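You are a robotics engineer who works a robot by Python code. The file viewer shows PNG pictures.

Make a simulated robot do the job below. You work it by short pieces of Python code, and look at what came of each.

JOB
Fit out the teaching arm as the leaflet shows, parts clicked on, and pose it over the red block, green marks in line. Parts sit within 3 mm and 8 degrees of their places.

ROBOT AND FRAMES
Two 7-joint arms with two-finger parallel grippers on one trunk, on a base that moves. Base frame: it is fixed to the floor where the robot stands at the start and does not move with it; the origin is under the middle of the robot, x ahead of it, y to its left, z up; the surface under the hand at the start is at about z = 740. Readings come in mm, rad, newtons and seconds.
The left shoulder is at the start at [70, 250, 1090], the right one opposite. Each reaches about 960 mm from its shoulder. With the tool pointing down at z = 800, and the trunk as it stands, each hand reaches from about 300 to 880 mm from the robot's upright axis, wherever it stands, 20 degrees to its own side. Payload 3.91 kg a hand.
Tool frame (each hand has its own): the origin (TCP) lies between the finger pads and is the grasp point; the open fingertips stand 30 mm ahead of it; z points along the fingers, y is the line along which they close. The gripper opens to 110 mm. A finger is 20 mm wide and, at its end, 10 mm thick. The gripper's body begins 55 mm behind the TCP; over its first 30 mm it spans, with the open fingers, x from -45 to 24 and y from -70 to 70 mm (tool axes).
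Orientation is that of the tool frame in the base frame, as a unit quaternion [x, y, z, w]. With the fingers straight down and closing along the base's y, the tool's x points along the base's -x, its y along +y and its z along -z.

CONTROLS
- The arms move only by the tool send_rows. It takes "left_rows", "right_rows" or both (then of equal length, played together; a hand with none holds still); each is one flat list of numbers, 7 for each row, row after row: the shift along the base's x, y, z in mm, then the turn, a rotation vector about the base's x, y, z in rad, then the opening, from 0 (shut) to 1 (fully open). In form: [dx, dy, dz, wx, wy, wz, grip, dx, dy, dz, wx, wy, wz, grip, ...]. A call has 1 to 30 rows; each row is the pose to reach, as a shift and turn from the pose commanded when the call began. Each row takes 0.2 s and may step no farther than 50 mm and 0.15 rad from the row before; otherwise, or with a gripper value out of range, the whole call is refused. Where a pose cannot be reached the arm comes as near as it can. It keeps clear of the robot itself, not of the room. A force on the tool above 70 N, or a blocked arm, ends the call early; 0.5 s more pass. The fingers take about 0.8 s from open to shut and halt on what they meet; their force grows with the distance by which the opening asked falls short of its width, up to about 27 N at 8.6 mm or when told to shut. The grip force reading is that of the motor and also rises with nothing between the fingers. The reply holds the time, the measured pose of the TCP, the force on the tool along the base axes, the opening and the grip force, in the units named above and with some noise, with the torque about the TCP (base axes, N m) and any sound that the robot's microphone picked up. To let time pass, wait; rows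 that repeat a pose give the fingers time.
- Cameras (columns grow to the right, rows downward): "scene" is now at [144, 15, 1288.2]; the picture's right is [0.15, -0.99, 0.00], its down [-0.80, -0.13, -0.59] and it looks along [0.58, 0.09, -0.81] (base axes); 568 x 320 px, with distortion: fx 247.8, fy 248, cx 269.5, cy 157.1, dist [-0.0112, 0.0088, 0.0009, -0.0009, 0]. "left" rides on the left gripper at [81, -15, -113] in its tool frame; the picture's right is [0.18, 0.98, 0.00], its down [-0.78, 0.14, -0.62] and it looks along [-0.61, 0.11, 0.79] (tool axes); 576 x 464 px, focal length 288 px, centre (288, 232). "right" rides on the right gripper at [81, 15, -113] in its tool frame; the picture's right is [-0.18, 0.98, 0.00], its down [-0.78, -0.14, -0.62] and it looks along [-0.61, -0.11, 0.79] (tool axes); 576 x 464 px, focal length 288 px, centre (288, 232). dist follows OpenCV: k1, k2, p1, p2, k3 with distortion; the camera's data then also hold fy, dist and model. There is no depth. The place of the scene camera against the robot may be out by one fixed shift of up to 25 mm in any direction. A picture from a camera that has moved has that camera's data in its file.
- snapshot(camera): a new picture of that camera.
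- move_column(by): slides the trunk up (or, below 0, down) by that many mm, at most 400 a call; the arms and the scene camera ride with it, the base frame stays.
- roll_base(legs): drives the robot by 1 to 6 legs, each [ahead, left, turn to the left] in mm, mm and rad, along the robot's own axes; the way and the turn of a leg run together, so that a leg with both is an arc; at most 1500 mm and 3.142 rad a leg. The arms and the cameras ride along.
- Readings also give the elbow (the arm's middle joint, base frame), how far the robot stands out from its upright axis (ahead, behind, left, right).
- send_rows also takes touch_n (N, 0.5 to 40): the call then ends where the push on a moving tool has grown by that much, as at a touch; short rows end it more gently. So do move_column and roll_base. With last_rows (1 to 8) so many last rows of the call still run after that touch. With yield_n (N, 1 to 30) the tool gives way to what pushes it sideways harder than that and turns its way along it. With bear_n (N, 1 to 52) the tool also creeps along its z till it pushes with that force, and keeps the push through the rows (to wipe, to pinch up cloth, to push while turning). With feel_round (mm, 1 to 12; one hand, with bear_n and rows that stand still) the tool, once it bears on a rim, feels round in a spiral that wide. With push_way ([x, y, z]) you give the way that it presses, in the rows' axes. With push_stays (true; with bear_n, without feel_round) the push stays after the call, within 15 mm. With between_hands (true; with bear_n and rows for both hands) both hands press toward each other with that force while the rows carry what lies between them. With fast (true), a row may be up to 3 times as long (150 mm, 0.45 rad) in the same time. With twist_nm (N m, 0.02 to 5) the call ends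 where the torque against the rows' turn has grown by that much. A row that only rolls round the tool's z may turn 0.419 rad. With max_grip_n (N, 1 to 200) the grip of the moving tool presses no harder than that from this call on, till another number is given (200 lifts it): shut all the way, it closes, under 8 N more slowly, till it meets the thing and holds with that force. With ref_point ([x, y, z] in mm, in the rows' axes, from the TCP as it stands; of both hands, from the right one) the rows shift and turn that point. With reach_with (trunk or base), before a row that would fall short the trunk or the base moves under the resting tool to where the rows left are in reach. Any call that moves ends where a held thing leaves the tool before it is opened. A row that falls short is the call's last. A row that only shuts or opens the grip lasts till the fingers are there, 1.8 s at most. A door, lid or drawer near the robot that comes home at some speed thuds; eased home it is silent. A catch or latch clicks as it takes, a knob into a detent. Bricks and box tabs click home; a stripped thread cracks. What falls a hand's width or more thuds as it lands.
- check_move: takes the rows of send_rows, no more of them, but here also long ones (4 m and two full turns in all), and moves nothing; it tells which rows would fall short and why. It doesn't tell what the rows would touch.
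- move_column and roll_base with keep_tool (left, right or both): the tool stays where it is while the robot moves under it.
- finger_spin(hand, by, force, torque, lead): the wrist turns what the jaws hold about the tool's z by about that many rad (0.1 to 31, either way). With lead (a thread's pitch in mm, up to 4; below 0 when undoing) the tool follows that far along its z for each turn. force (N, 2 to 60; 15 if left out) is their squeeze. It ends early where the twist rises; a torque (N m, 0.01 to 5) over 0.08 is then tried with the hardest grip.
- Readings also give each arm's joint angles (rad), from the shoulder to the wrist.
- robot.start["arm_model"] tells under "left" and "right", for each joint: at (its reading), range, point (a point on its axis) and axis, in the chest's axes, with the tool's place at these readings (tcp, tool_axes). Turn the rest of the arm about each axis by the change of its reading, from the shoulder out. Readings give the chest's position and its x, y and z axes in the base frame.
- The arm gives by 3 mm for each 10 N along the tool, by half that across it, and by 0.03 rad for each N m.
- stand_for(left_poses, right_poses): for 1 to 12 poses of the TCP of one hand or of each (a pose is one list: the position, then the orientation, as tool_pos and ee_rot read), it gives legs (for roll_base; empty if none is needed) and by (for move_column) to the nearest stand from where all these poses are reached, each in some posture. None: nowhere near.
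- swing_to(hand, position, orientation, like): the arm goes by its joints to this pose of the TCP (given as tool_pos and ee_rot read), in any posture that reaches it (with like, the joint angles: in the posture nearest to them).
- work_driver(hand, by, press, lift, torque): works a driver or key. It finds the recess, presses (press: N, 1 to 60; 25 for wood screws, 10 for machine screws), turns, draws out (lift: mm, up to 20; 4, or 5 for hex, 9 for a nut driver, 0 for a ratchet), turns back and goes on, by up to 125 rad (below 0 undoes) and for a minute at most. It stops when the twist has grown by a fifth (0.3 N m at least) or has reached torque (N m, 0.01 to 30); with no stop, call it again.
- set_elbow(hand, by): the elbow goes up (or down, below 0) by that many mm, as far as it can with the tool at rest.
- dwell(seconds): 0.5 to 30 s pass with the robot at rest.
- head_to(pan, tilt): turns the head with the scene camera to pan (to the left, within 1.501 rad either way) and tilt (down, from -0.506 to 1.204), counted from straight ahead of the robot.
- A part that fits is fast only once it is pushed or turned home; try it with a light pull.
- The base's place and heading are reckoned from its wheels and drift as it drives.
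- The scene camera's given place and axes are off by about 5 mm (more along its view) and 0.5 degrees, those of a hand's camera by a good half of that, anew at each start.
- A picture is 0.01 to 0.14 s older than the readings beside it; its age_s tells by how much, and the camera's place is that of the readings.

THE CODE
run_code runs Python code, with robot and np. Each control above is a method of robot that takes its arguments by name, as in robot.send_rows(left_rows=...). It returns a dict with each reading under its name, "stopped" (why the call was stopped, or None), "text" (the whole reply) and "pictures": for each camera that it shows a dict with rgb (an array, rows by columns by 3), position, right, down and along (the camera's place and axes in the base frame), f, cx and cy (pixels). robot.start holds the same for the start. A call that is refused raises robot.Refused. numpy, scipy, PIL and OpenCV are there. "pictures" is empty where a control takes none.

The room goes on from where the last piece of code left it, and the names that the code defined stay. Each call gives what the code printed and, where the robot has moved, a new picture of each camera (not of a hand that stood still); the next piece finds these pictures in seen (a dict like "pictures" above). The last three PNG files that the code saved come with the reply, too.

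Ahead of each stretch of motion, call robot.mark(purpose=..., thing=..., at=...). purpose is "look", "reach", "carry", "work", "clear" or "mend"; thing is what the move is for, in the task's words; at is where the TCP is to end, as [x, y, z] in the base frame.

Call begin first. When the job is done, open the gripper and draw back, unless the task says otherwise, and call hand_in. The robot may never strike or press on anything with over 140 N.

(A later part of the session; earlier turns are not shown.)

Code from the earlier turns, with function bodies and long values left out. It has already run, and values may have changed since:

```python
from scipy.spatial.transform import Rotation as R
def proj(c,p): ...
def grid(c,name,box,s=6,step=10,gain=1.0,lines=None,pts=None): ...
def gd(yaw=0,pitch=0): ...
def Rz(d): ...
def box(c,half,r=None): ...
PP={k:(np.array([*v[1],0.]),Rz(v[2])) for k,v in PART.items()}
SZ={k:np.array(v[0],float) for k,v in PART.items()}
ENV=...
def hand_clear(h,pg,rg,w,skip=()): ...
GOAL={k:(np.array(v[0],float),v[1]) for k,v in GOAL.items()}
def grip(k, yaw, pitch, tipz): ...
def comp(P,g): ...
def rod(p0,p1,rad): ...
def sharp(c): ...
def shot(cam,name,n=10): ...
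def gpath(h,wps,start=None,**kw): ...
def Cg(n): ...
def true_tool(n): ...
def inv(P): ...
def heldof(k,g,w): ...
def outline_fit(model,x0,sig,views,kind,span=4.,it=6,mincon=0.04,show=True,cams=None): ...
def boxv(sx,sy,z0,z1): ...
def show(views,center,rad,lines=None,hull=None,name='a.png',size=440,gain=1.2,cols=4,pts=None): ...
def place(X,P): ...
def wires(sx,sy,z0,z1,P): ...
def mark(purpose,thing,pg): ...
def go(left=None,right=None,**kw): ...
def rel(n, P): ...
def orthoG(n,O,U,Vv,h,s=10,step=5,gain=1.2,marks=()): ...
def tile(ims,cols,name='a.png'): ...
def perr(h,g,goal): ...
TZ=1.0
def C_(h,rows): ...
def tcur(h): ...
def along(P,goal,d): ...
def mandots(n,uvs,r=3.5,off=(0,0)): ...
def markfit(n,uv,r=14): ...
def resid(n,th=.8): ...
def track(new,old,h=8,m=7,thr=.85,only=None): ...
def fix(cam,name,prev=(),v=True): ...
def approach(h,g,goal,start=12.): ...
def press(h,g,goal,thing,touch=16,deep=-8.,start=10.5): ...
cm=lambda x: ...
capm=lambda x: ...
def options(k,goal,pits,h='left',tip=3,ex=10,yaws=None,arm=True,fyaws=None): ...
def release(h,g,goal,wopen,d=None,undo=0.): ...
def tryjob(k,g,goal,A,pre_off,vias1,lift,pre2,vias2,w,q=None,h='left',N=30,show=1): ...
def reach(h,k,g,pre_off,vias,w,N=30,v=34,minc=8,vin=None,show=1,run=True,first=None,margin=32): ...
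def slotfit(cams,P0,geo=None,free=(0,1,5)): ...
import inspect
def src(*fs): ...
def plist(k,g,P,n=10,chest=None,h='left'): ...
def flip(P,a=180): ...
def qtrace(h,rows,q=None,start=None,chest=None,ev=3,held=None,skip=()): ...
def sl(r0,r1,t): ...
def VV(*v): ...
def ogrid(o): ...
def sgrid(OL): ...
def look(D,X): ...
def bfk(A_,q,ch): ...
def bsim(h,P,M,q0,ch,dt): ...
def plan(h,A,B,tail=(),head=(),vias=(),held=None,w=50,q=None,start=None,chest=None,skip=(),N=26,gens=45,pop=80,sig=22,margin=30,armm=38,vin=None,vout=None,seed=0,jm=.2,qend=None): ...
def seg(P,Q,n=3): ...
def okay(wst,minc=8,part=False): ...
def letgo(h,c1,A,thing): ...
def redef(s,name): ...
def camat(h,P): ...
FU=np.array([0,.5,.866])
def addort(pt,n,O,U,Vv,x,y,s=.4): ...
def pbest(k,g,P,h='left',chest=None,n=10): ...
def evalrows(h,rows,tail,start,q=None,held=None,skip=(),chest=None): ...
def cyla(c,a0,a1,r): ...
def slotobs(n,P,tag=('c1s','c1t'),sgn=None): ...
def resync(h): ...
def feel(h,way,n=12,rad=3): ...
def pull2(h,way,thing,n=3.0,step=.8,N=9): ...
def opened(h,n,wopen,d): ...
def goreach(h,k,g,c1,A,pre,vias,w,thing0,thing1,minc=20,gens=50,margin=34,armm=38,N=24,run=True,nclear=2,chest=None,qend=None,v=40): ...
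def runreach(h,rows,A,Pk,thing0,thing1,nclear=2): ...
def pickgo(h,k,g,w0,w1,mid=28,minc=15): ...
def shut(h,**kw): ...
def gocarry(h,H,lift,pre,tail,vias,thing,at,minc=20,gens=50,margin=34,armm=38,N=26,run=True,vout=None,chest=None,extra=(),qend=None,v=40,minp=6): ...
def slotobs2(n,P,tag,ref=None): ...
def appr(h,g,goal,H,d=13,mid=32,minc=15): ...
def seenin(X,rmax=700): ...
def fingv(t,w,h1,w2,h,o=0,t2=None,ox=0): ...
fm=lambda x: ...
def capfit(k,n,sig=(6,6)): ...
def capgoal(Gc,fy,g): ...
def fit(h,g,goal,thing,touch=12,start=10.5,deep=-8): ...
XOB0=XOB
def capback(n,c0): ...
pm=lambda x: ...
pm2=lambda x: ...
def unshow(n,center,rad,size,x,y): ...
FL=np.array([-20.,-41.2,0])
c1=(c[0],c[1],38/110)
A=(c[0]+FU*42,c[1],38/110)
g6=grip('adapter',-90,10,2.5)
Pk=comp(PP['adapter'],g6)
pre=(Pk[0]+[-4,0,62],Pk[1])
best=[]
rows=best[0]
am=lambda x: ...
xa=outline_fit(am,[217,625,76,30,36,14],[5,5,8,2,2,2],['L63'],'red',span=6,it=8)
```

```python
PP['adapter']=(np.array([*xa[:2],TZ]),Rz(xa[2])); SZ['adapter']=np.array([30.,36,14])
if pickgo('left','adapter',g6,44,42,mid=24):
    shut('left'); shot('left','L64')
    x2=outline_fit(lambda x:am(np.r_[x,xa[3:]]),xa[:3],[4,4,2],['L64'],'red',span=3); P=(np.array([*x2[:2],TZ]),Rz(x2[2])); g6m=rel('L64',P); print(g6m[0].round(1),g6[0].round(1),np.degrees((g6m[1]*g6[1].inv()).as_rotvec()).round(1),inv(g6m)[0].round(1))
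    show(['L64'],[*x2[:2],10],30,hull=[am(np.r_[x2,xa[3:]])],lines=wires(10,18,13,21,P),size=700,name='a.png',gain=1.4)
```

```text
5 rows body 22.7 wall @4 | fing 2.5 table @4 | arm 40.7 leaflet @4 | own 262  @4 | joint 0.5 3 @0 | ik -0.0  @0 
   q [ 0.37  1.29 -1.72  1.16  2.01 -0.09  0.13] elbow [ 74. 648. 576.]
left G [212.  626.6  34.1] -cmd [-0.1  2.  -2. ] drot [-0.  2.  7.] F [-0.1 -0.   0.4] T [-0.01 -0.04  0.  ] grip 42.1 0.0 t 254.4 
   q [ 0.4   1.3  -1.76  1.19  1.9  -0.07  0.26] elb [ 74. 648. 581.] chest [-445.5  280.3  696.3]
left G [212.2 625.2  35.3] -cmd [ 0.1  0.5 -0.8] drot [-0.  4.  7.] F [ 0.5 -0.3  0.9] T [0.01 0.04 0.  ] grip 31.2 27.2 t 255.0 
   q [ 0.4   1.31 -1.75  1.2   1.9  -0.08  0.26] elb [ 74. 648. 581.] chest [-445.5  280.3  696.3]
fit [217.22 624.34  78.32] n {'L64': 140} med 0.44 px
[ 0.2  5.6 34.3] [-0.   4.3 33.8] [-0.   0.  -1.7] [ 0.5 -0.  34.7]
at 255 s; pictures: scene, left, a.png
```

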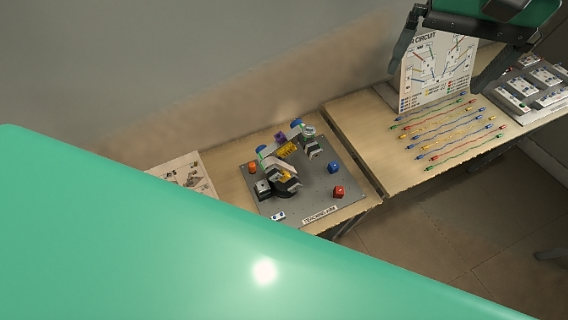

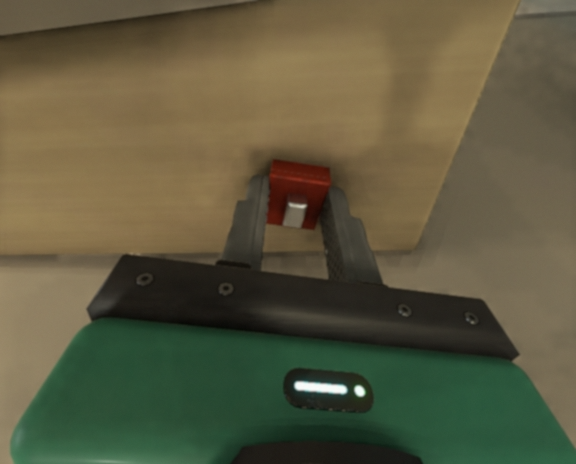

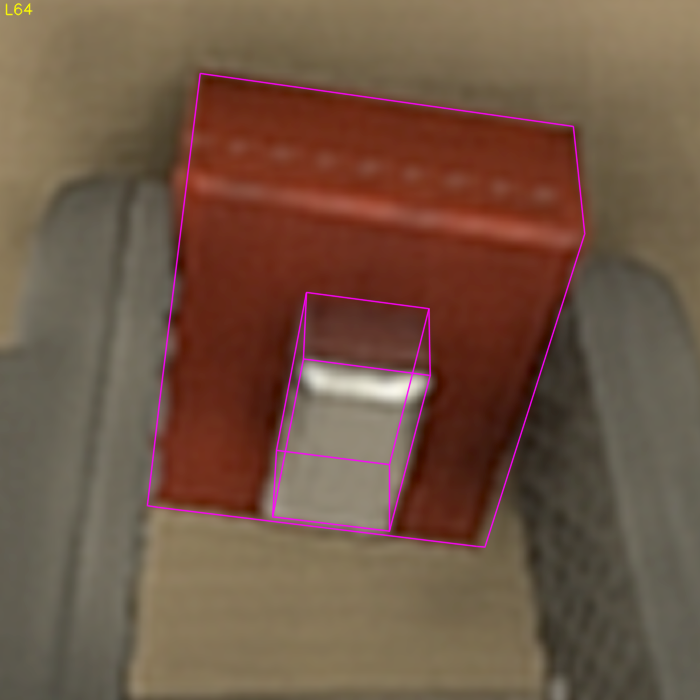

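```python
g6=(np.array([0.1,5.5,34.3]),g6[1]); H=heldof('adapter',g6,31); c0=tcur('left'); goal11=GOAL['adapter']; Pf=comp(goal11,g6)
pre=(Pf[0]+[0,0,58],Pf[1]); c=camat('left',pre); print(proj(c,FL+[0,0,362]),proj(c,PP['purple'][0]+FU*24),hand_clear('left',*Pf,44,('adapter',)))
vv=VV(((186,540,125),Rz(-45)*c0[1]),((182,420,250),Rz(-70)*c0[1]),((100,200,390),sl(Rz(-70)*c0[1],pre[1],.7)))
rows,ok=gocarry('left',H,[-3,-4,45],pre,seg(pre,Pf),vv,'red adapter',Pf[0],margin=36,armm=38,gens=80,minc=20,run=False,N=30)
qtrace('left',rows,ev=3,held=H);
```

```text
[296.168 143.768] [310.884 -10.668] ((82.3, 'studs'), (7.5, 'wrist'))
  plan: len 32421 hand 453 arm 43 joint 2986 dq 2351 min hand 25 arm 33 own 275 joint 0.23 [ 1.43  0.59 -1.72  1.87  1.39 -1.22 -0.  ]
30 rows body 23.2 wall @0 | fing 15.9 table @0 | arm 36.3 leaflet @4 | own 241  @29 | joint 0.42 4 @22 | ik -0.0  @0 | part 12.9 table @0 
   q [ 1.45  0.61 -1.59  1.91  1.45 -1.35 -0.  ] elbow [166. 323. 656.]
5 rows body 82.3 studs @4 | fing 5.5 wrist @4 | arm 57.7 wall @0 | own 238  @4 | joint 0.6 4 @0 | ik -0.1  @1 | part -2.0 studs @4 
   q [ 1.37  0.6  -1.65  1.87  1.36 -1.27 -0.01] elbow [161. 322. 628.]
[[212.0, 625.0, 62.0], [202.0, 617.0, 76.0], [190.0, 602.0, 76.0], [181.0, 582.0, 85.0], [174.0, 560.0, 103.0], [175.0, 527.0, 132.0], [189.0, 469.0, 183.0], [186.0, 415.0, 238.0], [167.0, 361.0, 291.0], [141.0, 299.0, 330.0], [115.0, 230.0, 355.0], [91.0, 162.0, 384.0], [59.0, 100.0, 419.0], [22.0, 35.0, 441.0], [-11.0, -25.0, 447.0]]
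0 [202. 617.  76.] [ 0.1 -0.  -1. ] [ 0.69  1.39 -2.05  1.36  1.33 -0.12  0.69] [ 87. 653. 623.] (40.6, 'leaflet') (23.2, 'wall')
3 [185. 593.  78.] [ 0.  0. -1.] [ 0.79  1.38 -2.09  1.42  1.4  -0.29  0.26] [ 93. 645. 624.] (36.3, 'leaflet') (23.4, 'leaflet')
6 [174. 560. 103.] [-0.1  0.1 -1. ] [ 0.88  1.4  -2.07  1.51  1.41 -0.5  -0.12] [ 94. 647. 635.] (41.2, 'leaflet') (23.5, 'leaflet')
9 [183. 498. 157.] [-0.  0. -1.] [ 0.99  1.48 -2.01  1.67  1.38 -0.61 -0.44] [ 85. 663. 660.] (44.5, 'wall') (32.0, 'leaflet')
12 [186. 415. 238.] [ 0.  -0.1 -1. ] [ 1.12  1.55 -1.9   1.88  1.27 -0.76 -0.38] [ 73. 679. 679.] (43.4, 'wall') (36.1, 'wall')
15 [154. 331. 313.] [-0. -0. -1.] [ 1.24  1.48 -1.79  2.05  1.31 -1.1  -0.26] [ 93. 656. 674.] (57.5, 'wall') (45.4, 'wall')
18 [115. 230. 355.] [-0.1 -0.  -1. ] [ 1.31  1.28 -1.72  2.08  1.41 -1.23 -0.11] [134. 588. 660.] (78.4, 'wall') (72.1, 'wall')
21 [ 76. 130. 402.] [-0.1 -0.1 -1. ] [ 1.4   1.05 -1.67  2.09  1.4  -1.32 -0.01] [165. 500. 657.] (57.7, 'wall') (105.2, 'wall')
24 [ 22.  35. 441.] [-0.  -0.1 -1. ] [ 1.46  0.78 -1.62  2.01  1.46 -1.4   0.02] [175. 389. 663.] (47.1, 'wall') (143.3, 'studs')
27 [-17. -36. 448.] [-0.1 -0.2 -1. ] [ 1.45  0.61 -1.59  1.91  1.45 -1.35 -0.  ] [166. 323. 656.] (48.9, 'wall') (86.4, 'other')
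at 255 s; pictures: none, as the robot has not moved
```

```python
mark('carry','red adapter',Pf[0]); go(left=C_('left',rows))
fix('left','L65',prev=('L60',)); grid(sharp(Cg('L65')),'a.png',(0,0,576,464),2,50,pts=[FL+[0,0,362]])
FX=Rz(-30).apply([1,0,0]); FY=Rz(-30).apply([0,1,0])
tile([orthoG(n,FL+[0,0,z],FX,FY,24,s=9,marks=m) for z,m in((353.5,[(18,26),(18.5,)]),(361.5,[(7,15)])) for n in('L65','L3','R3')],3,'b.png')
```

```text
left G [-19.1 -37.2 450.2] -cmd [-0.9  1.4  1.1] drot [ 1. -1.  3.] F [-0.3  0.2  0.9] T [-0.02  0.02 -0.04] grip 31.2 27.4 t 262.1 
   q [ 1.41  0.61 -1.52  1.93  1.42 -1.41  0.  ] elb [161. 327. 641.] chest [-448.3  277.9  694.5]
[(11, array([-0.1, -0.9])), 0, 0] kept 11 rms 0.17 L65 true [-18.9 -36.2 450.2] true-cmd [-0.6  2.5  1. ] [ 3. -0.  4.] true-reading [ 0.2  1.  -0. ] [2. 1. 0.]
at 262 s; pictures: scene, left, a.png, b.png
```

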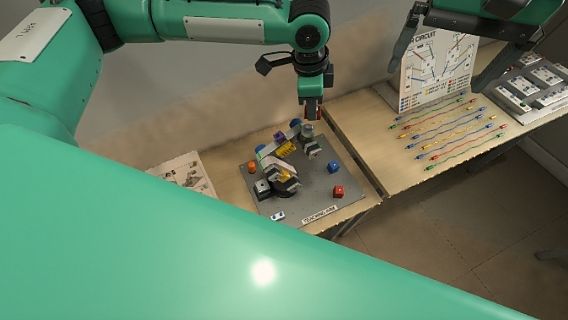

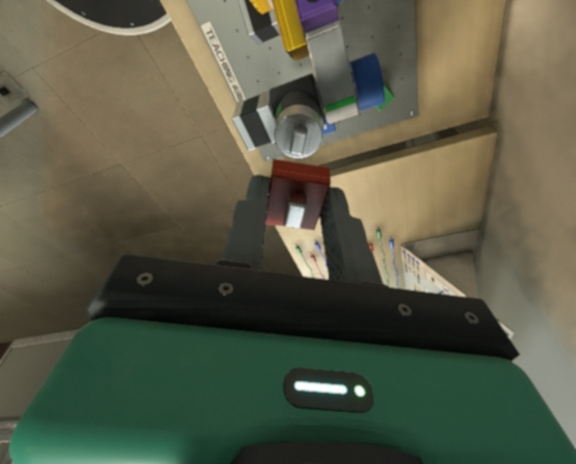

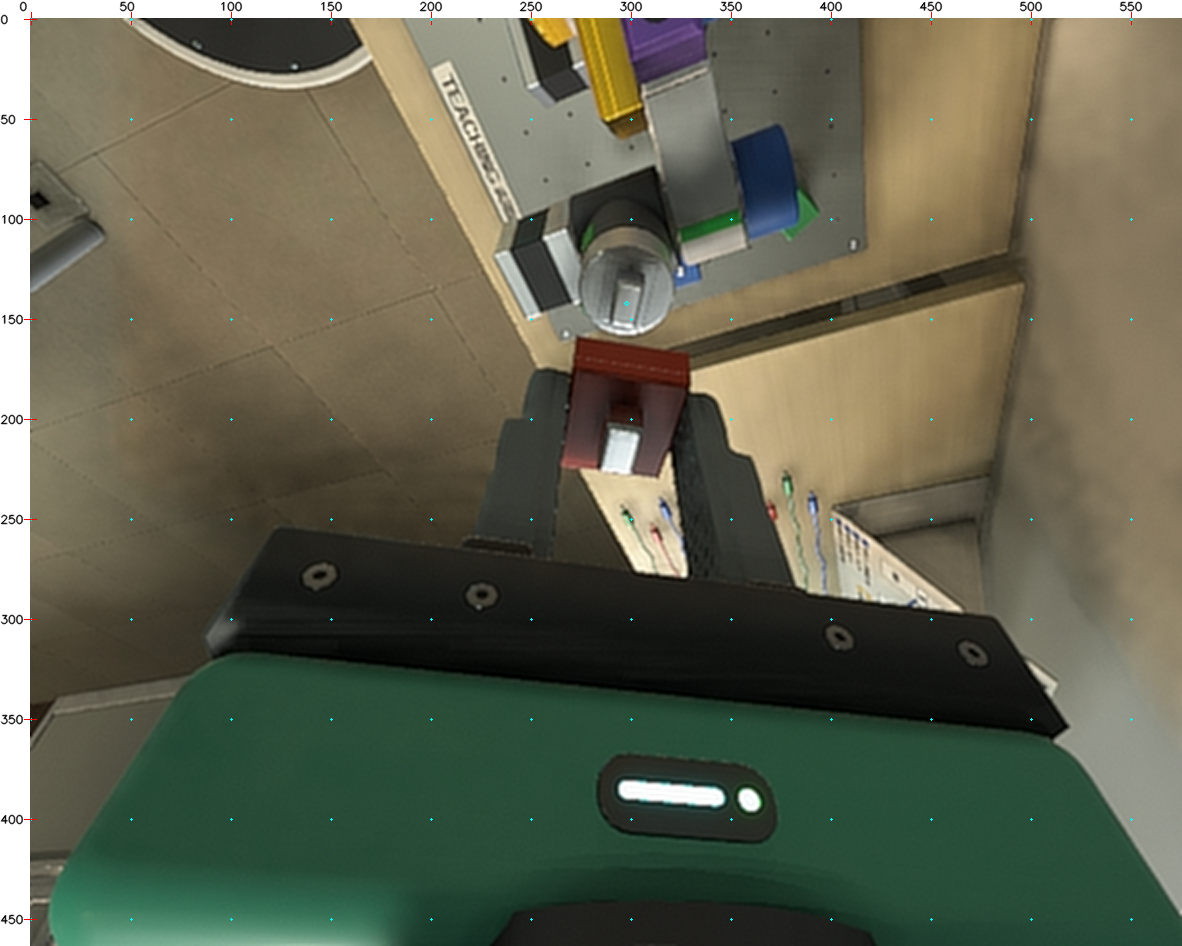

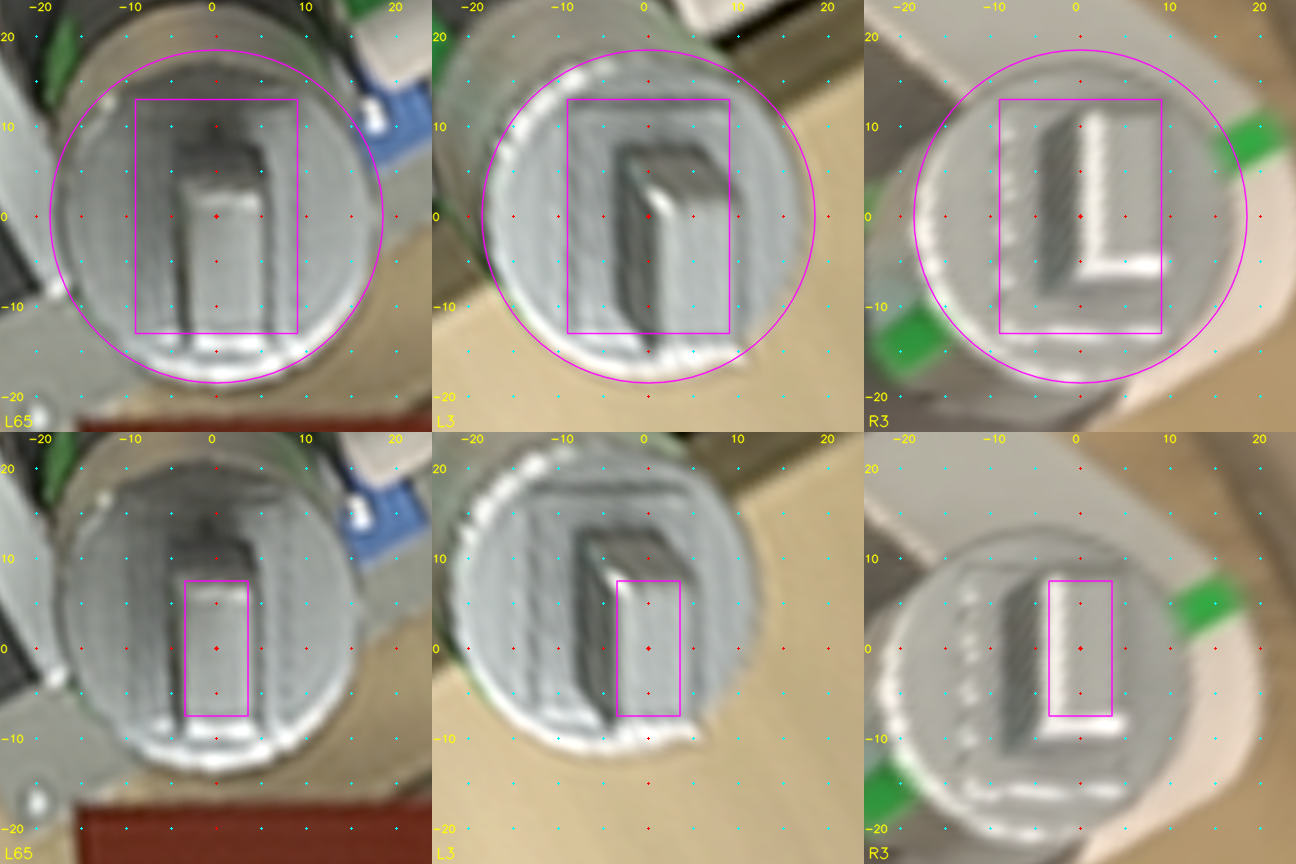

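```python
goal11=(FL-.7*FY+.1*FX+[0,0,355.2],Rz(-30)); Pf=comp(goal11,g6)
if appr('left',g6,goal11,H,d=13,minc=20):
    fix('left','L66',prev=('L65',)); perr('left',g6,goal11)
    tile([orthoG(n,goal11[0]-[0,0,2],FX,FY,40,s=7,marks=[(18,)]) for n in('L65','L66')],2,'b.png')
```

```text
4 rows body 86.5 other @0 | fing 14.2 studs @3 | arm 61.8 wall @0 | own 239  @2 | joint 0.6 4 @0 | ik -0.1  @2 | part 6.7 studs @3 
   q [ 1.33  0.61 -1.56  1.89  1.35 -1.34 -0.03] elbow [158. 325. 616.]
left G [-15.1 -38.2 401.2] -cmd [ 1.7  1.4 -0.2] drot [-1. -3.  6.] F [ 0.5 -0.4 -0.6] T [ 0.02  0.02 -0.01] grip 31.2 26.7 t 263.2 
   q [ 1.34  0.61 -1.57  1.89  1.34 -1.33 -0.02] elb [159. 326. 620.] chest [-448.5  277.8  695.9]
[(11, array([0.6, 0.5])), 0, 0] kept 11 rms 0.10 L66 true [-15.4 -37.9 400.6] true-cmd [ 1.4  1.7 -0.8] [ 1. -1.  6.] true-reading [-0.3  0.3 -0.6] [ 1.  2. -0.]
   part vs seat (seat axes): [ 2.2  0.3 11.1] rot [-0.1 -0.1  0.1]
at 263 s; pictures: scene, left, b.png
```

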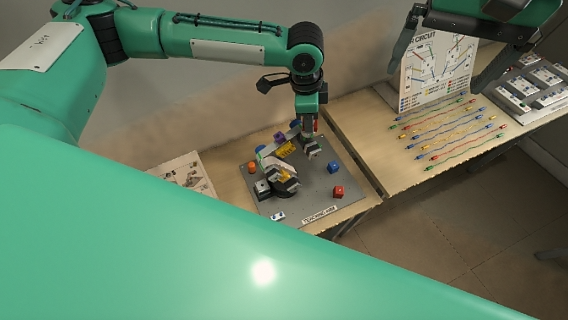

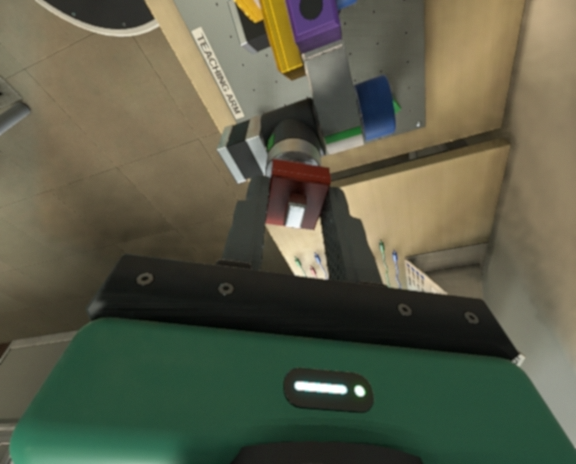

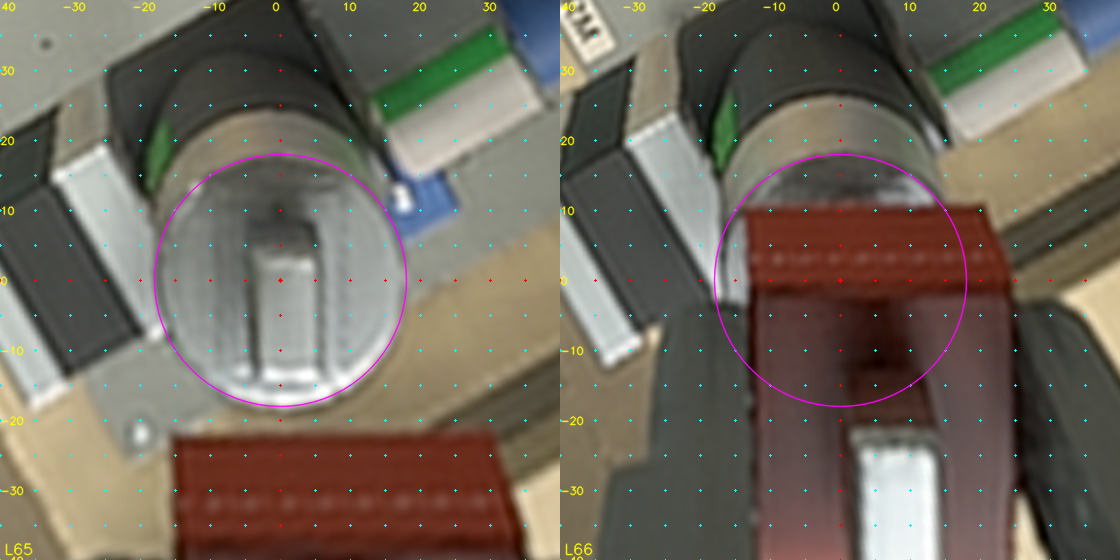

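```python
def fit2(h,g,goal,thing,n=11,start=9.5,rad=3):
    Pf=comp(goal,g); mark('work',thing+' (press onto its stud)',Pf[0]); go(**{h:C_(h,[(*along(Pf,goal,start),0.)])})
    r=feel(h,-goal[1].apply([0,0,1]),n=n,rad=rad); return 'snap' in r['text'] or 'click' in r['text']
ok=fit2('left',g6,goal11,'red adapter')
fix('left','L67',prev=('L66',)); perr('left',g6,goal11)
tile([orthoG(n,FL+[0,0,322],FX,FY,60,s=5) for n in('L66','L67')],2,'b.png')
```

```text
left G [-17.1 -38.7 400.5] -cmd [1.7 0.2 0.7] drot [0. 2. 4.] F [ 0.1  0.3 -0.5] T [ 0.03 -0.01  0.  ] grip 31.2 26.9 t 264.0 
   q [ 1.34  0.61 -1.57  1.9   1.35 -1.33 -0.02] elb [158. 328. 618.] chest [-448.5  278.1  695.9]
  >> the left tool went since the first touch: [2.1, -0.4, -8.0]
  >> heard: snap
  >> stopped in row 2 (left hand): it sank and bears again, or is held from two sides; the commanded pose is now the measured one
left G [-16.8 -37.6 392.1] -cmd [0. 0. 0.] drot [0. 0. 0.] F [ 0.2  0.7 -0.2] T [-0.01 -0.05  0.04] grip 31.2 27.0 t 270.2 
   q [ 1.32  0.61 -1.57  1.89  1.33 -1.33 -0.03] elb [156. 325. 612.] chest [-448.6  278.1  695.7]
[(10, array([-0.2,  0.4])), 0, 2] kept 12 rms 0.34 L67 true [-16.1 -37.2 391.4] true-cmd [ 0.7  0.4 -0.7] [-1. -0.  1.] true-reading [ 0.7  0.4 -0.7] [-1. -0.  1.]
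   part vs seat (seat axes): [1.  0.6 1.9] rot [ 0.1  0.3 -0.2]
at 270 s; pictures: scene, left, b.png
```

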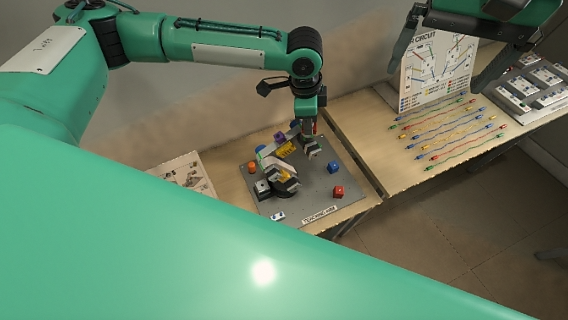

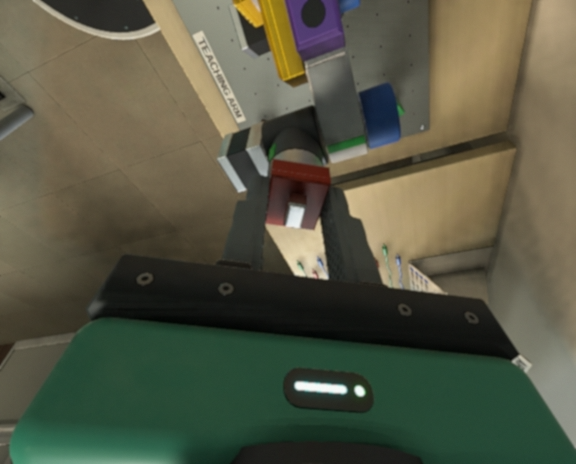

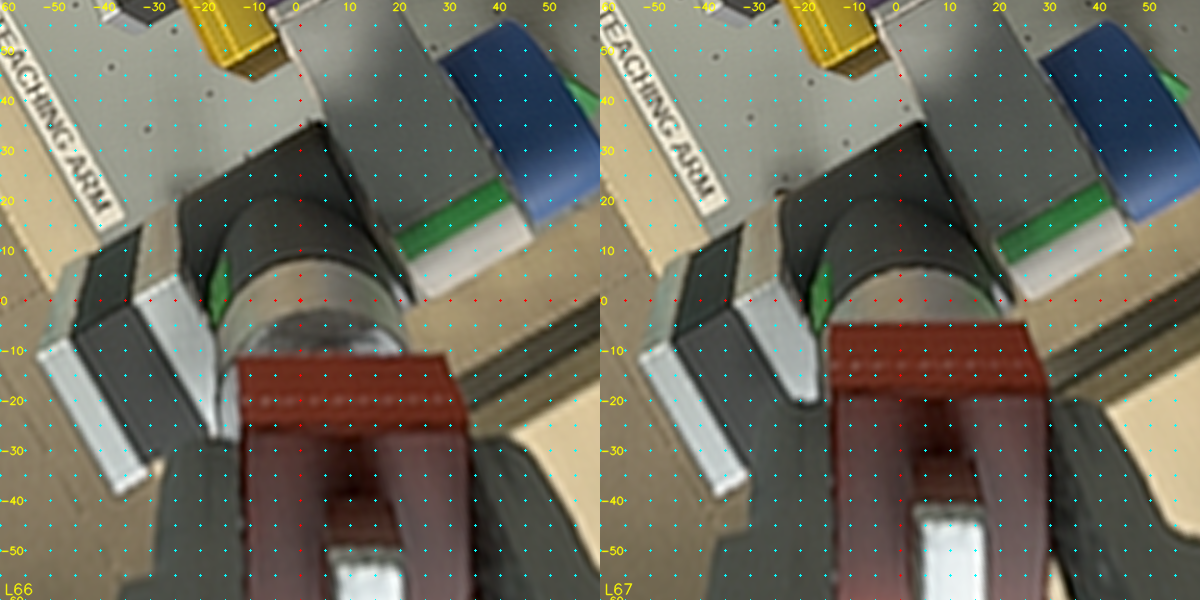

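```python
pull2('left',[0,0,1],'red adapter',step=.5,N=5)
PA=comp(true_tool('L67'),inv(g6)); PP['adapter']=(PA[0],Rz(-30)); print(PA[0].round(1)); ENV['studs']=[box(PA[0]+[0,0,17.5],[5,9,4.5],Rz(-30))]
show(['L0','L38','L39','S0'],PP['white'][0]+[0,0,16],52,lines=wires(24,60,0,34,PP['white']),size=420,cols=4,gain=1.1)
```

```text
>> stopped in row 5 (left hand): the force on the tool changed by as much as was asked; the commanded pose now lies on the row's line, as far along as the tool got
left G [-16.7 -37.7 392.1] -cmd [ 0.  -0.1  0. ] drot [ 0. -0.  0.] F [-0.7  1.7 -0.3] T [-0.01 -0.05 -0.01] grip 31.2 27.0 t 271.6 
   q [ 1.32  0.61 -1.57  1.88  1.33 -1.33 -0.03] elb [156. 325. 612.] chest [-448.7  278.1  695.9]
   moved along the stud 0.0 held
[-19.1 -41.8 357.1]
at 272 s; pictures: scene, a.png
```

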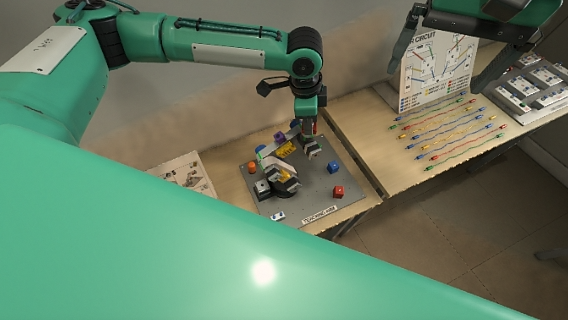

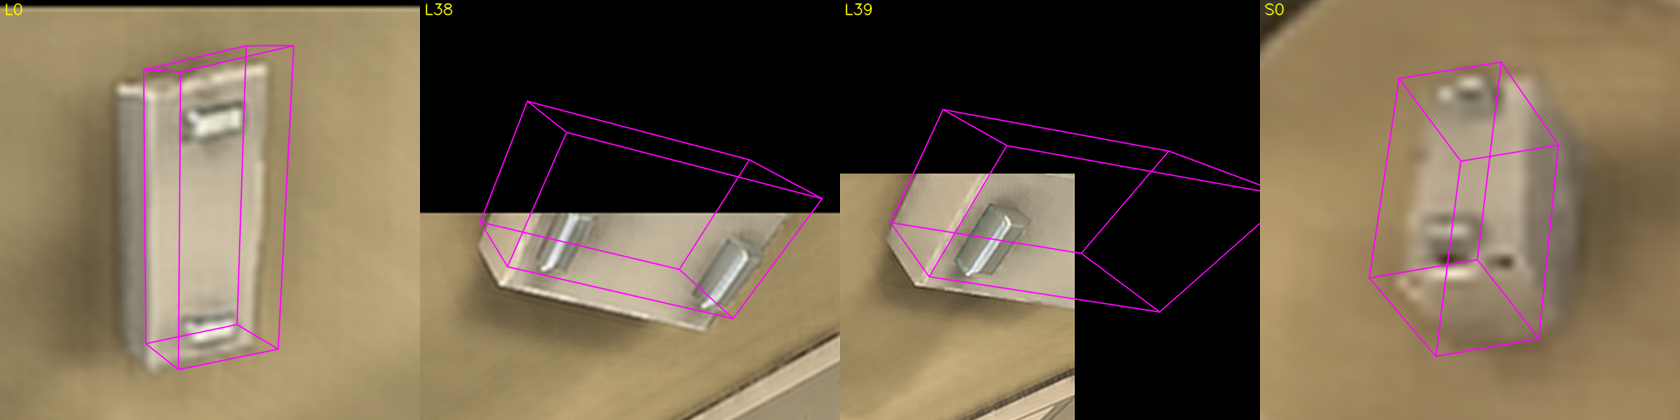

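```python
XOB=XOB0
PP['white']=(np.array([-145.5,602,TZ]),Rz(-50)); SZ['white']=np.array([28.,58,40])
g7=(np.array([0,0,40.]),grip('white',-90,0,10)[1]); GOAL['white']=(PA[0]+[0,0,15.],Rz(-30)); Pk=comp(PP['white'],g7)
print(pbest('white',g7,PP['white']),pbest('white',g7,GOAL['white']),hand_clear('left',*Pk,46,('white',)))
c1,A=opened('left',[0,0,1],44,42); pre=(Pk[0]+[0,0,68],Pk[1])
rows,q=goreach('left','white',g7,c1,A,pre,VV(((-100,250,330),sl(A[1],Pk[1],.5))),48,'red adapter','white gripper body',run=False,margin=38,armm=40,gens=60,N=26)
qtrace('left',rows+gpath('left',[(*Pk,.4)],start=rows[-1],v=22),ev=3,skip=('white',));
```

```text
x[0.8 0.6 0. ] z[ 0.  0. -1.] s133 [-0.4  1.2 -1.3  1.8 -0.2 -0.6  0. ] x[0.5 0.9 0. ] z[ 0.  0. -1.] s 77 [ 1.3  0.5 -1.5  1.8  1.3 -1.6 -0. ] ((69.3, 'leaflet'), (10.0, 'table'))
  plan: len 21827 hand 0 arm 0 joint 4 dq 1276 min hand 26 arm 40 own 205 joint 0.19 [ 0.25  1.21 -2.09  1.8  -0.41 -0.63  0.43]
20 rows body 73.9 adapter @3 | fing 15.5 studs @1 | arm 57.1 wall @2 | own 178  @11 | joint 0.14 4 @9 | ik -0.1  @0 
   q [ 0.3   1.36 -2.13  2.   -0.4  -0.68  0.34] elbow [ 61. 670. 599.]
5 rows body 69.3 leaflet @4 | fing 10.0 table @4 | arm 130.1 leaflet @4 | own 255  @4 | joint 0.44 3 @0 | ik -0.1  @3 
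   q [ 0.24  1.21 -2.08  1.8  -0.41 -0.63  0.42] elbow [ 53. 650. 540.]
[[-16.0, -37.0, 391.0], [-17.0, -21.0, 427.0], [-26.0, 48.0, 391.0], [-38.0, 114.0, 350.0], [-51.0, 180.0, 309.0], [-65.0, 247.0, 269.0], [-79.0, 315.0, 232.0], [-96.0, 385.0, 199.0], [-112.0, 456.0, 169.0], [-129.0, 527.0, 139.0], [-143.0, 589.0, 114.0]]
0 [-17. -21. 427.] [-0.1 -0.1 -1. ] [ 1.36  0.65 -1.54  1.95  1.38 -1.37 -0.02] [162. 339. 629.] (60.8, 'wall') (66.6, 'studs')
3 [-32.  81. 370.] [-0.1 -0.1 -1. ] [ 1.26  0.84 -1.63  2.18  1.22 -1.3  -0.01] [164. 423. 609.] (57.1, 'wall') (73.9, 'adapter')
6 [-51. 180. 309.] [-0.1 -0.1 -1. ] [ 1.12  1.03 -1.75  2.32  1.   -1.21 -0.02] [149. 504. 596.] (60.1, 'wall') (75.6, 'adapter')
9 [-72. 281. 250.] [-0.1 -0.1 -1. ] [ 0.95  1.19 -1.89  2.37  0.73 -1.08 -0.06] [124. 575. 595.] (77.5, 'wall') (106.0, 'purple')
12 [-96. 385. 199.] [-0. -0. -1.] [ 0.75  1.32 -2.03  2.35  0.36 -0.94 -0.03] [ 95. 629. 606.] (104.3, 'wall') (105.0, 'leaflet')
15 [-121.  491.  154.] [-0. -0. -1.] [ 0.54  1.39 -2.12  2.22 -0.01 -0.79  0.1 ] [ 76. 658. 614.] (131.7, 'wall') (103.4, 'leaflet')
18 [-143.  589.  114.] [-0. -0. -1.] [ 0.33  1.37 -2.14  2.03 -0.36 -0.69  0.31] [ 63. 669. 602.] (149.8, 'wall') (101.9, 'leaflet')
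21 [-146.  602.   81.] [ 0.  0. -1.] [ 0.27  1.3  -2.1   1.92 -0.4  -0.66  0.38] [ 59. 662. 574.] (149.0, 'leaflet') (88.2, 'leaflet')
24 [-146.  602.   41.] [ 0.  0. -1.] [ 0.24  1.21 -2.08  1.8  -0.41 -0.63  0.42] [ 53. 650. 540.] (130.1, 'leaflet') (69.3, 'leaflet')
at 272 s; pictures: none, as the robot has not moved
```

```python
runreach('left',rows,A,Pk,'red adapter','white gripper body')
fix('left','L68',prev=('L38',))
WX=Rz(-50).apply([1,0,0]); WY=Rz(-50).apply([0,1,0])
tile([orthoG(n,[-145.5,602,z],WX,WY,40,s=6,marks=[(28,58)]) for z in(33,40) for n in('L68','L38','L0')],3)
```

```text
left G [-16.1 -37.6 422.8] -cmd [0.6 0.  0.4] drot [ 0. -0. -0.] F [-0.1  0.5  0. ] T [0.04 0.   0.02] grip 44.2 0.1 t 272.9 
   q [ 1.36  0.61 -1.53  1.9   1.38 -1.37 -0.03] elb [161. 328. 625.] chest [-448.6  277.9  695.9]
left G [-145.   604.7  111.9] -cmd [1.2 3.1 2.2] drot [-5.  2. -1.] F [ 0.5  0.8 -0.1] T [ 0.01 -0.03 -0.04] grip 47.5 0.0 t 277.5 
   q [ 0.32  1.36 -2.16  2.01 -0.42 -0.68  0.36] elb [ 63. 671. 601.] chest [-448.8  281.   697.2]
[0, 20, 0] kept 20 rms 0.23 L68 true [-145.2  603.5  111.4] true-cmd [0.9 1.9 1.7] [-2.  1.  1.] true-reading [-0.2 -1.2 -0.6] [ 3. -1.  2.]
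at 278 s; pictures: scene, left, a.png
```

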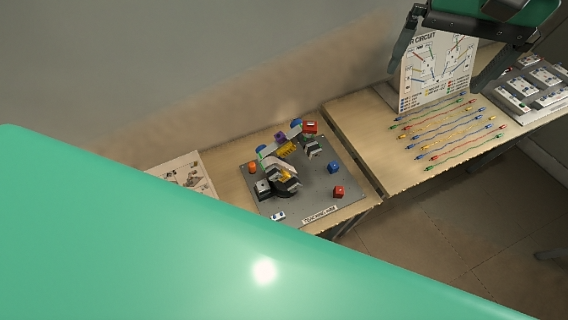

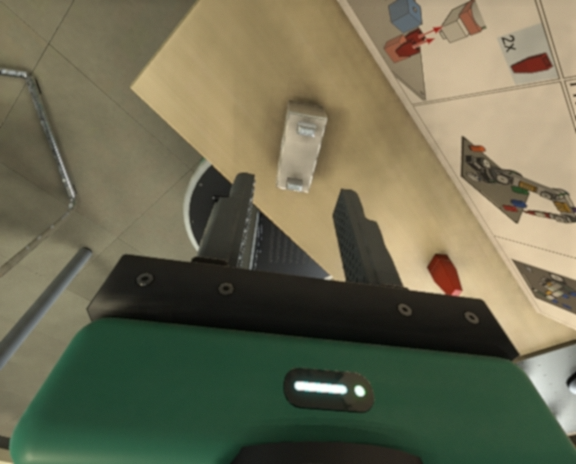

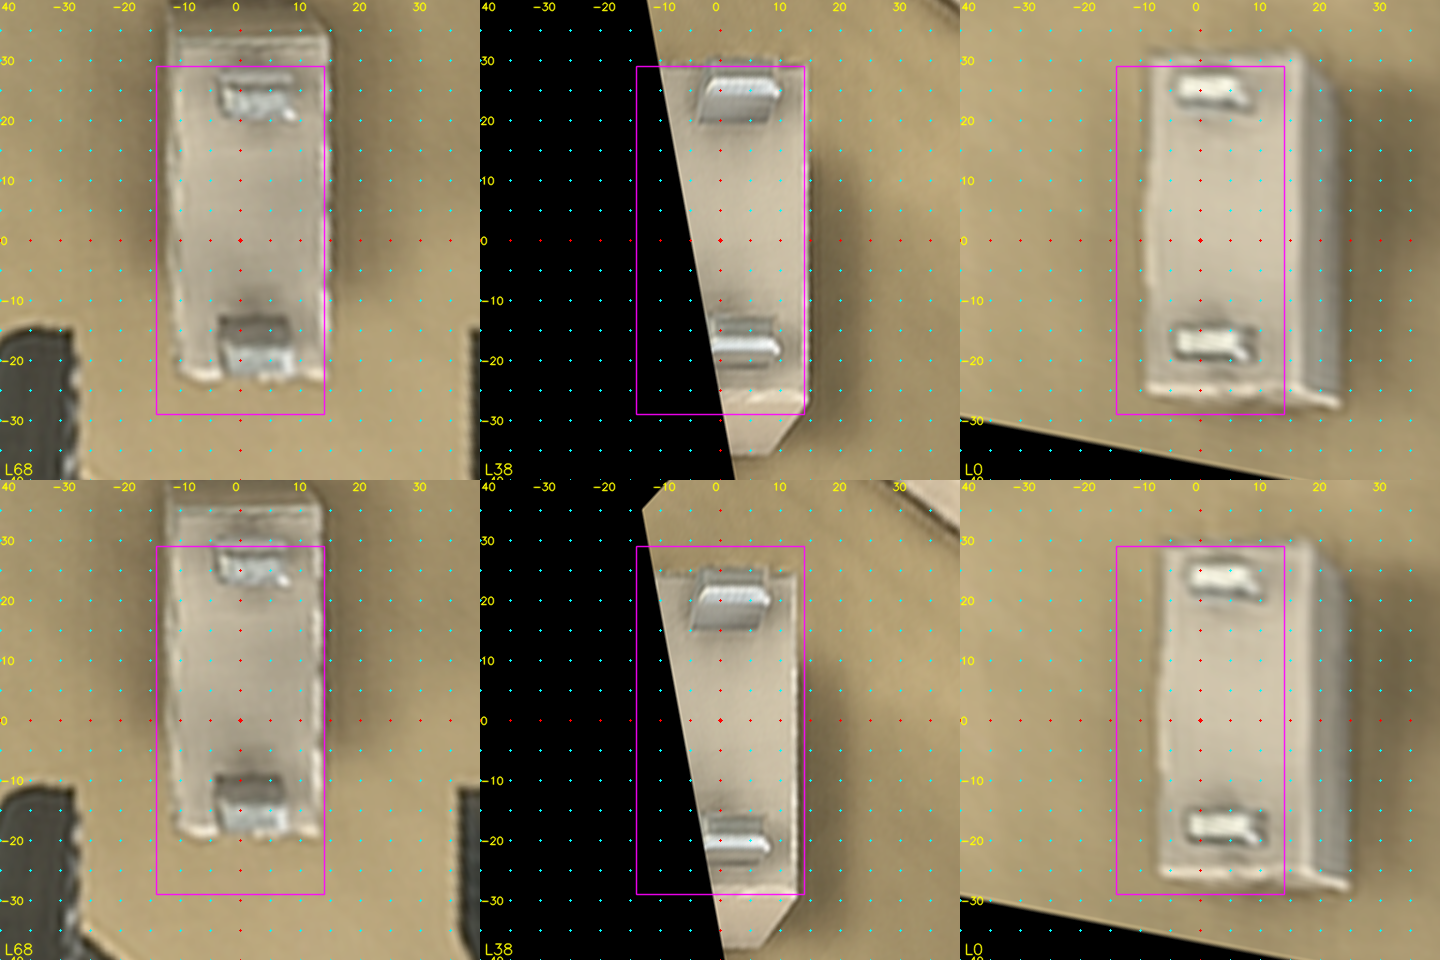

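```python
PP['white']=(np.array([-145.5,602,TZ])+2.3*WX+3.4*WY,Rz(-50)); SZ['white']=np.array([28.,58,36]); g7=(np.array([0,0,38.]),g7[1])
if pickgo('left','white',g7,42,40,mid=30):
    shut('left'); fix('left','L69',prev=('L68',)); print(rel('L69',PP['white'])[0].round(1))
    tile([orthoG('L69',PP['white'][0]+[0,0,z],WX,WY,36,s=8,marks=m) for z,m in((27.3,[(28,58)]),(36.2,[(12,42)]))],2)
```

```text
5 rows body 64.8 leaflet @4 | fing 8.0 table @4 | arm 126.8 leaflet @4 | own 255  @4 | joint 0.41 3 @0 | ik -0.1  @3 
   q [ 0.25  1.2  -2.09  1.79 -0.4  -0.62  0.42] elbow [ 54. 650. 540.]
left G [-140.   600.6   38.4] -cmd [2.3 0.  1.1] drot [-6.  6. -1.] F [-0.6  0.2  0.2] T [-0.02  0.02  0.02] grip 41.3 0.2 t 279.0 
   q [ 0.27  1.2  -2.11  1.79 -0.41 -0.62  0.44] elb [ 53. 649. 543.] chest [-448.7  281.1  697.2]
left G [-139.7  600.9   38.7] -cmd [2.6 0.3 1.4] drot [-5.  7. -3.] F [ 0.1  0.3 -0.2] T [-0.01  0.01  0.04] grip 25.4 26.7 t 279.6 
   q [ 0.27  1.2  -2.11  1.79 -0.41 -0.62  0.44] elb [ 53. 649. 543.] chest [-448.7  281.1  697.2]
[0, 7, 0] kept 7 rms 0.15 L69 true [-139.2  601.1   38.2] true-cmd [3.1 0.6 0.9] [-3.  7.  0.] true-reading [ 0.5  0.2 -0.5] [1. 0. 3.]
[ 2.4  0.8 37.2]
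at 280 s; pictures: scene, left, a.png
```

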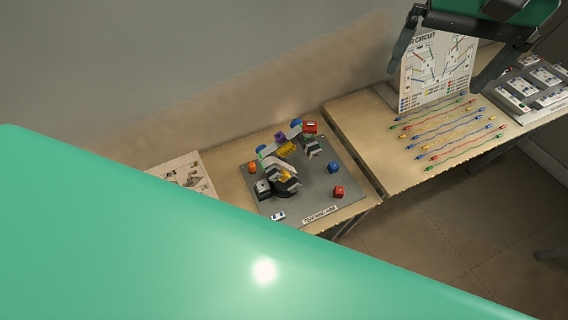

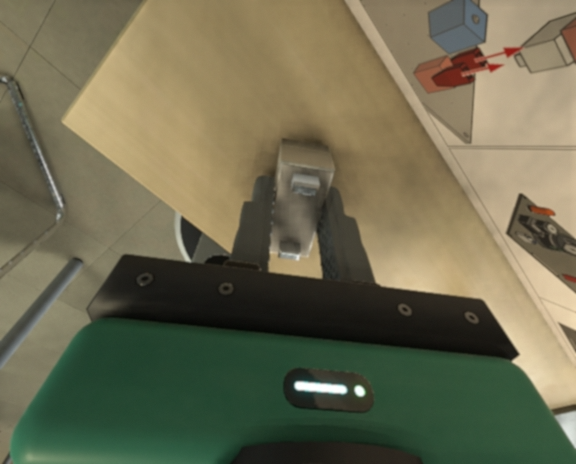

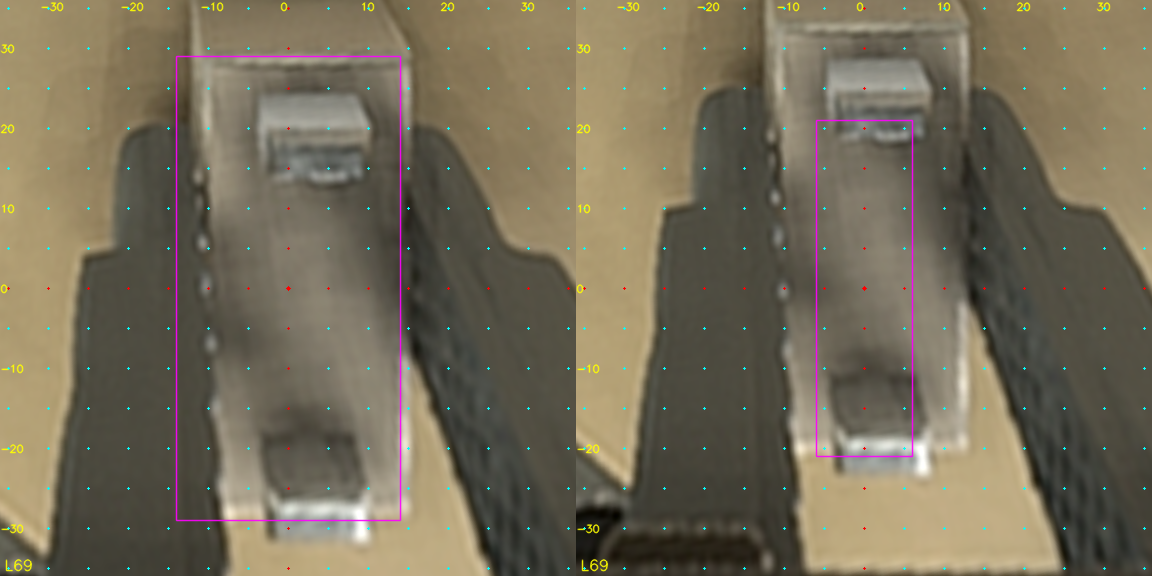

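```python
P=(PP['white'][0]+2.4*WX,PP['white'][1]); g7=rel('L69',P); print(g7[0].round(1),np.degrees((g7[1]*grip('white',-90,0,10)[1].inv()).as_rotvec()).round(2)); SZ['white']=np.array([26.,58,36])
H=heldof('white',g7,26); c0=tcur('left'); goal12=(PA[0]+[0,0,14.7],Rz(-30)); Pf=comp(goal12,g7)
pre=(Pf[0]+[0,0,48]-FX*34,Pf[1]); print(proj(camat('left',pre),PA[0]+[0,0,21]))
rows,ok=gocarry('left',H,[0,0,45],pre,seg(pre,Pf),VV(((-120,250,330),sl(c0[1],pre[1],.5))),'white gripper body',Pf[0],margin=38,armm=42,gens=60,minc=25)
if ok:
    fix('left','L70',prev=('L65',))
    tile([orthoG(n,PA[0]+[0,0,z],FX,FY,26,s=9,marks=m) for z,m in((13,[(31,36.5),(10,18)]),(21,[(7,15)])) for n in('L70','L67')],4)
```

```text
[ 0.   0.8 37.2] [-0.31  0.13 -0.04]
[339.834 168.181]
  plan: len 21824 hand 0 arm 120 joint 4 dq 1255 min hand 38 arm 40 own 189 joint 0.19 [ 1.3   0.51 -1.49  1.81  1.33 -1.57 -0.02]
22 rows body 53.4 other @21 | fing 17.8 table @0 | arm 49.4 other @21 | own 164  @9 | joint 0.14 4 @10 | ik -0.1  @21 | part 10.6 table @0 
   q [ 1.35  0.51 -1.45  1.93  1.4  -1.64  0.09] elbow [148. 291. 622.]
5 rows body 54.0 other @0 | fing 6.5 studs @3 | arm 50.1 other @0 | own 229  @3 | joint 0.37 6 @0 | ik -0.1  @3 | part -3.3 studs @4 
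   q [ 1.3   0.51 -1.5   1.81  1.33 -1.57 -0.02] elbow [144. 293. 603.]
[[-139.0, 601.0, 59.0], [-133.0, 561.0, 112.0], [-122.0, 494.0, 145.0], [-111.0, 426.0, 178.0], [-99.0, 359.0, 210.0], [-89.0, 292.0, 245.0], [-79.0, 228.0, 285.0], [-71.0, 165.0, 326.0], [-63.0, 103.0, 369.0], [-56.0, 41.0, 412.0], [-49.0, -13.0, 449.0]]
left G [-49.1 -25.5 455.7] -cmd [ 2.1 -0.8 -0.4] drot [ 0.  2. -0.] F [ 0.2  0.1 -0.1] T [ 0.03  0.   -0.02] grip 25.4 27.1 t 284.5 
   q [ 1.37  0.51 -1.47  1.95  1.4  -1.64  0.1 ] elb [149. 289. 628.] chest [-447.6  278.4  697.1]
[(7, array([-0.4, -0.7])), 0, 0] kept 7 rms 0.16 L70 true [-48.3 -24.7 455.1] true-cmd [ 2.9 -0.  -1. ] [ 0.  1. -0.] true-reading [ 0.8  0.8 -0.6] [-0. -2. -0.]
at 284 s; pictures: scene, left, a.png
```

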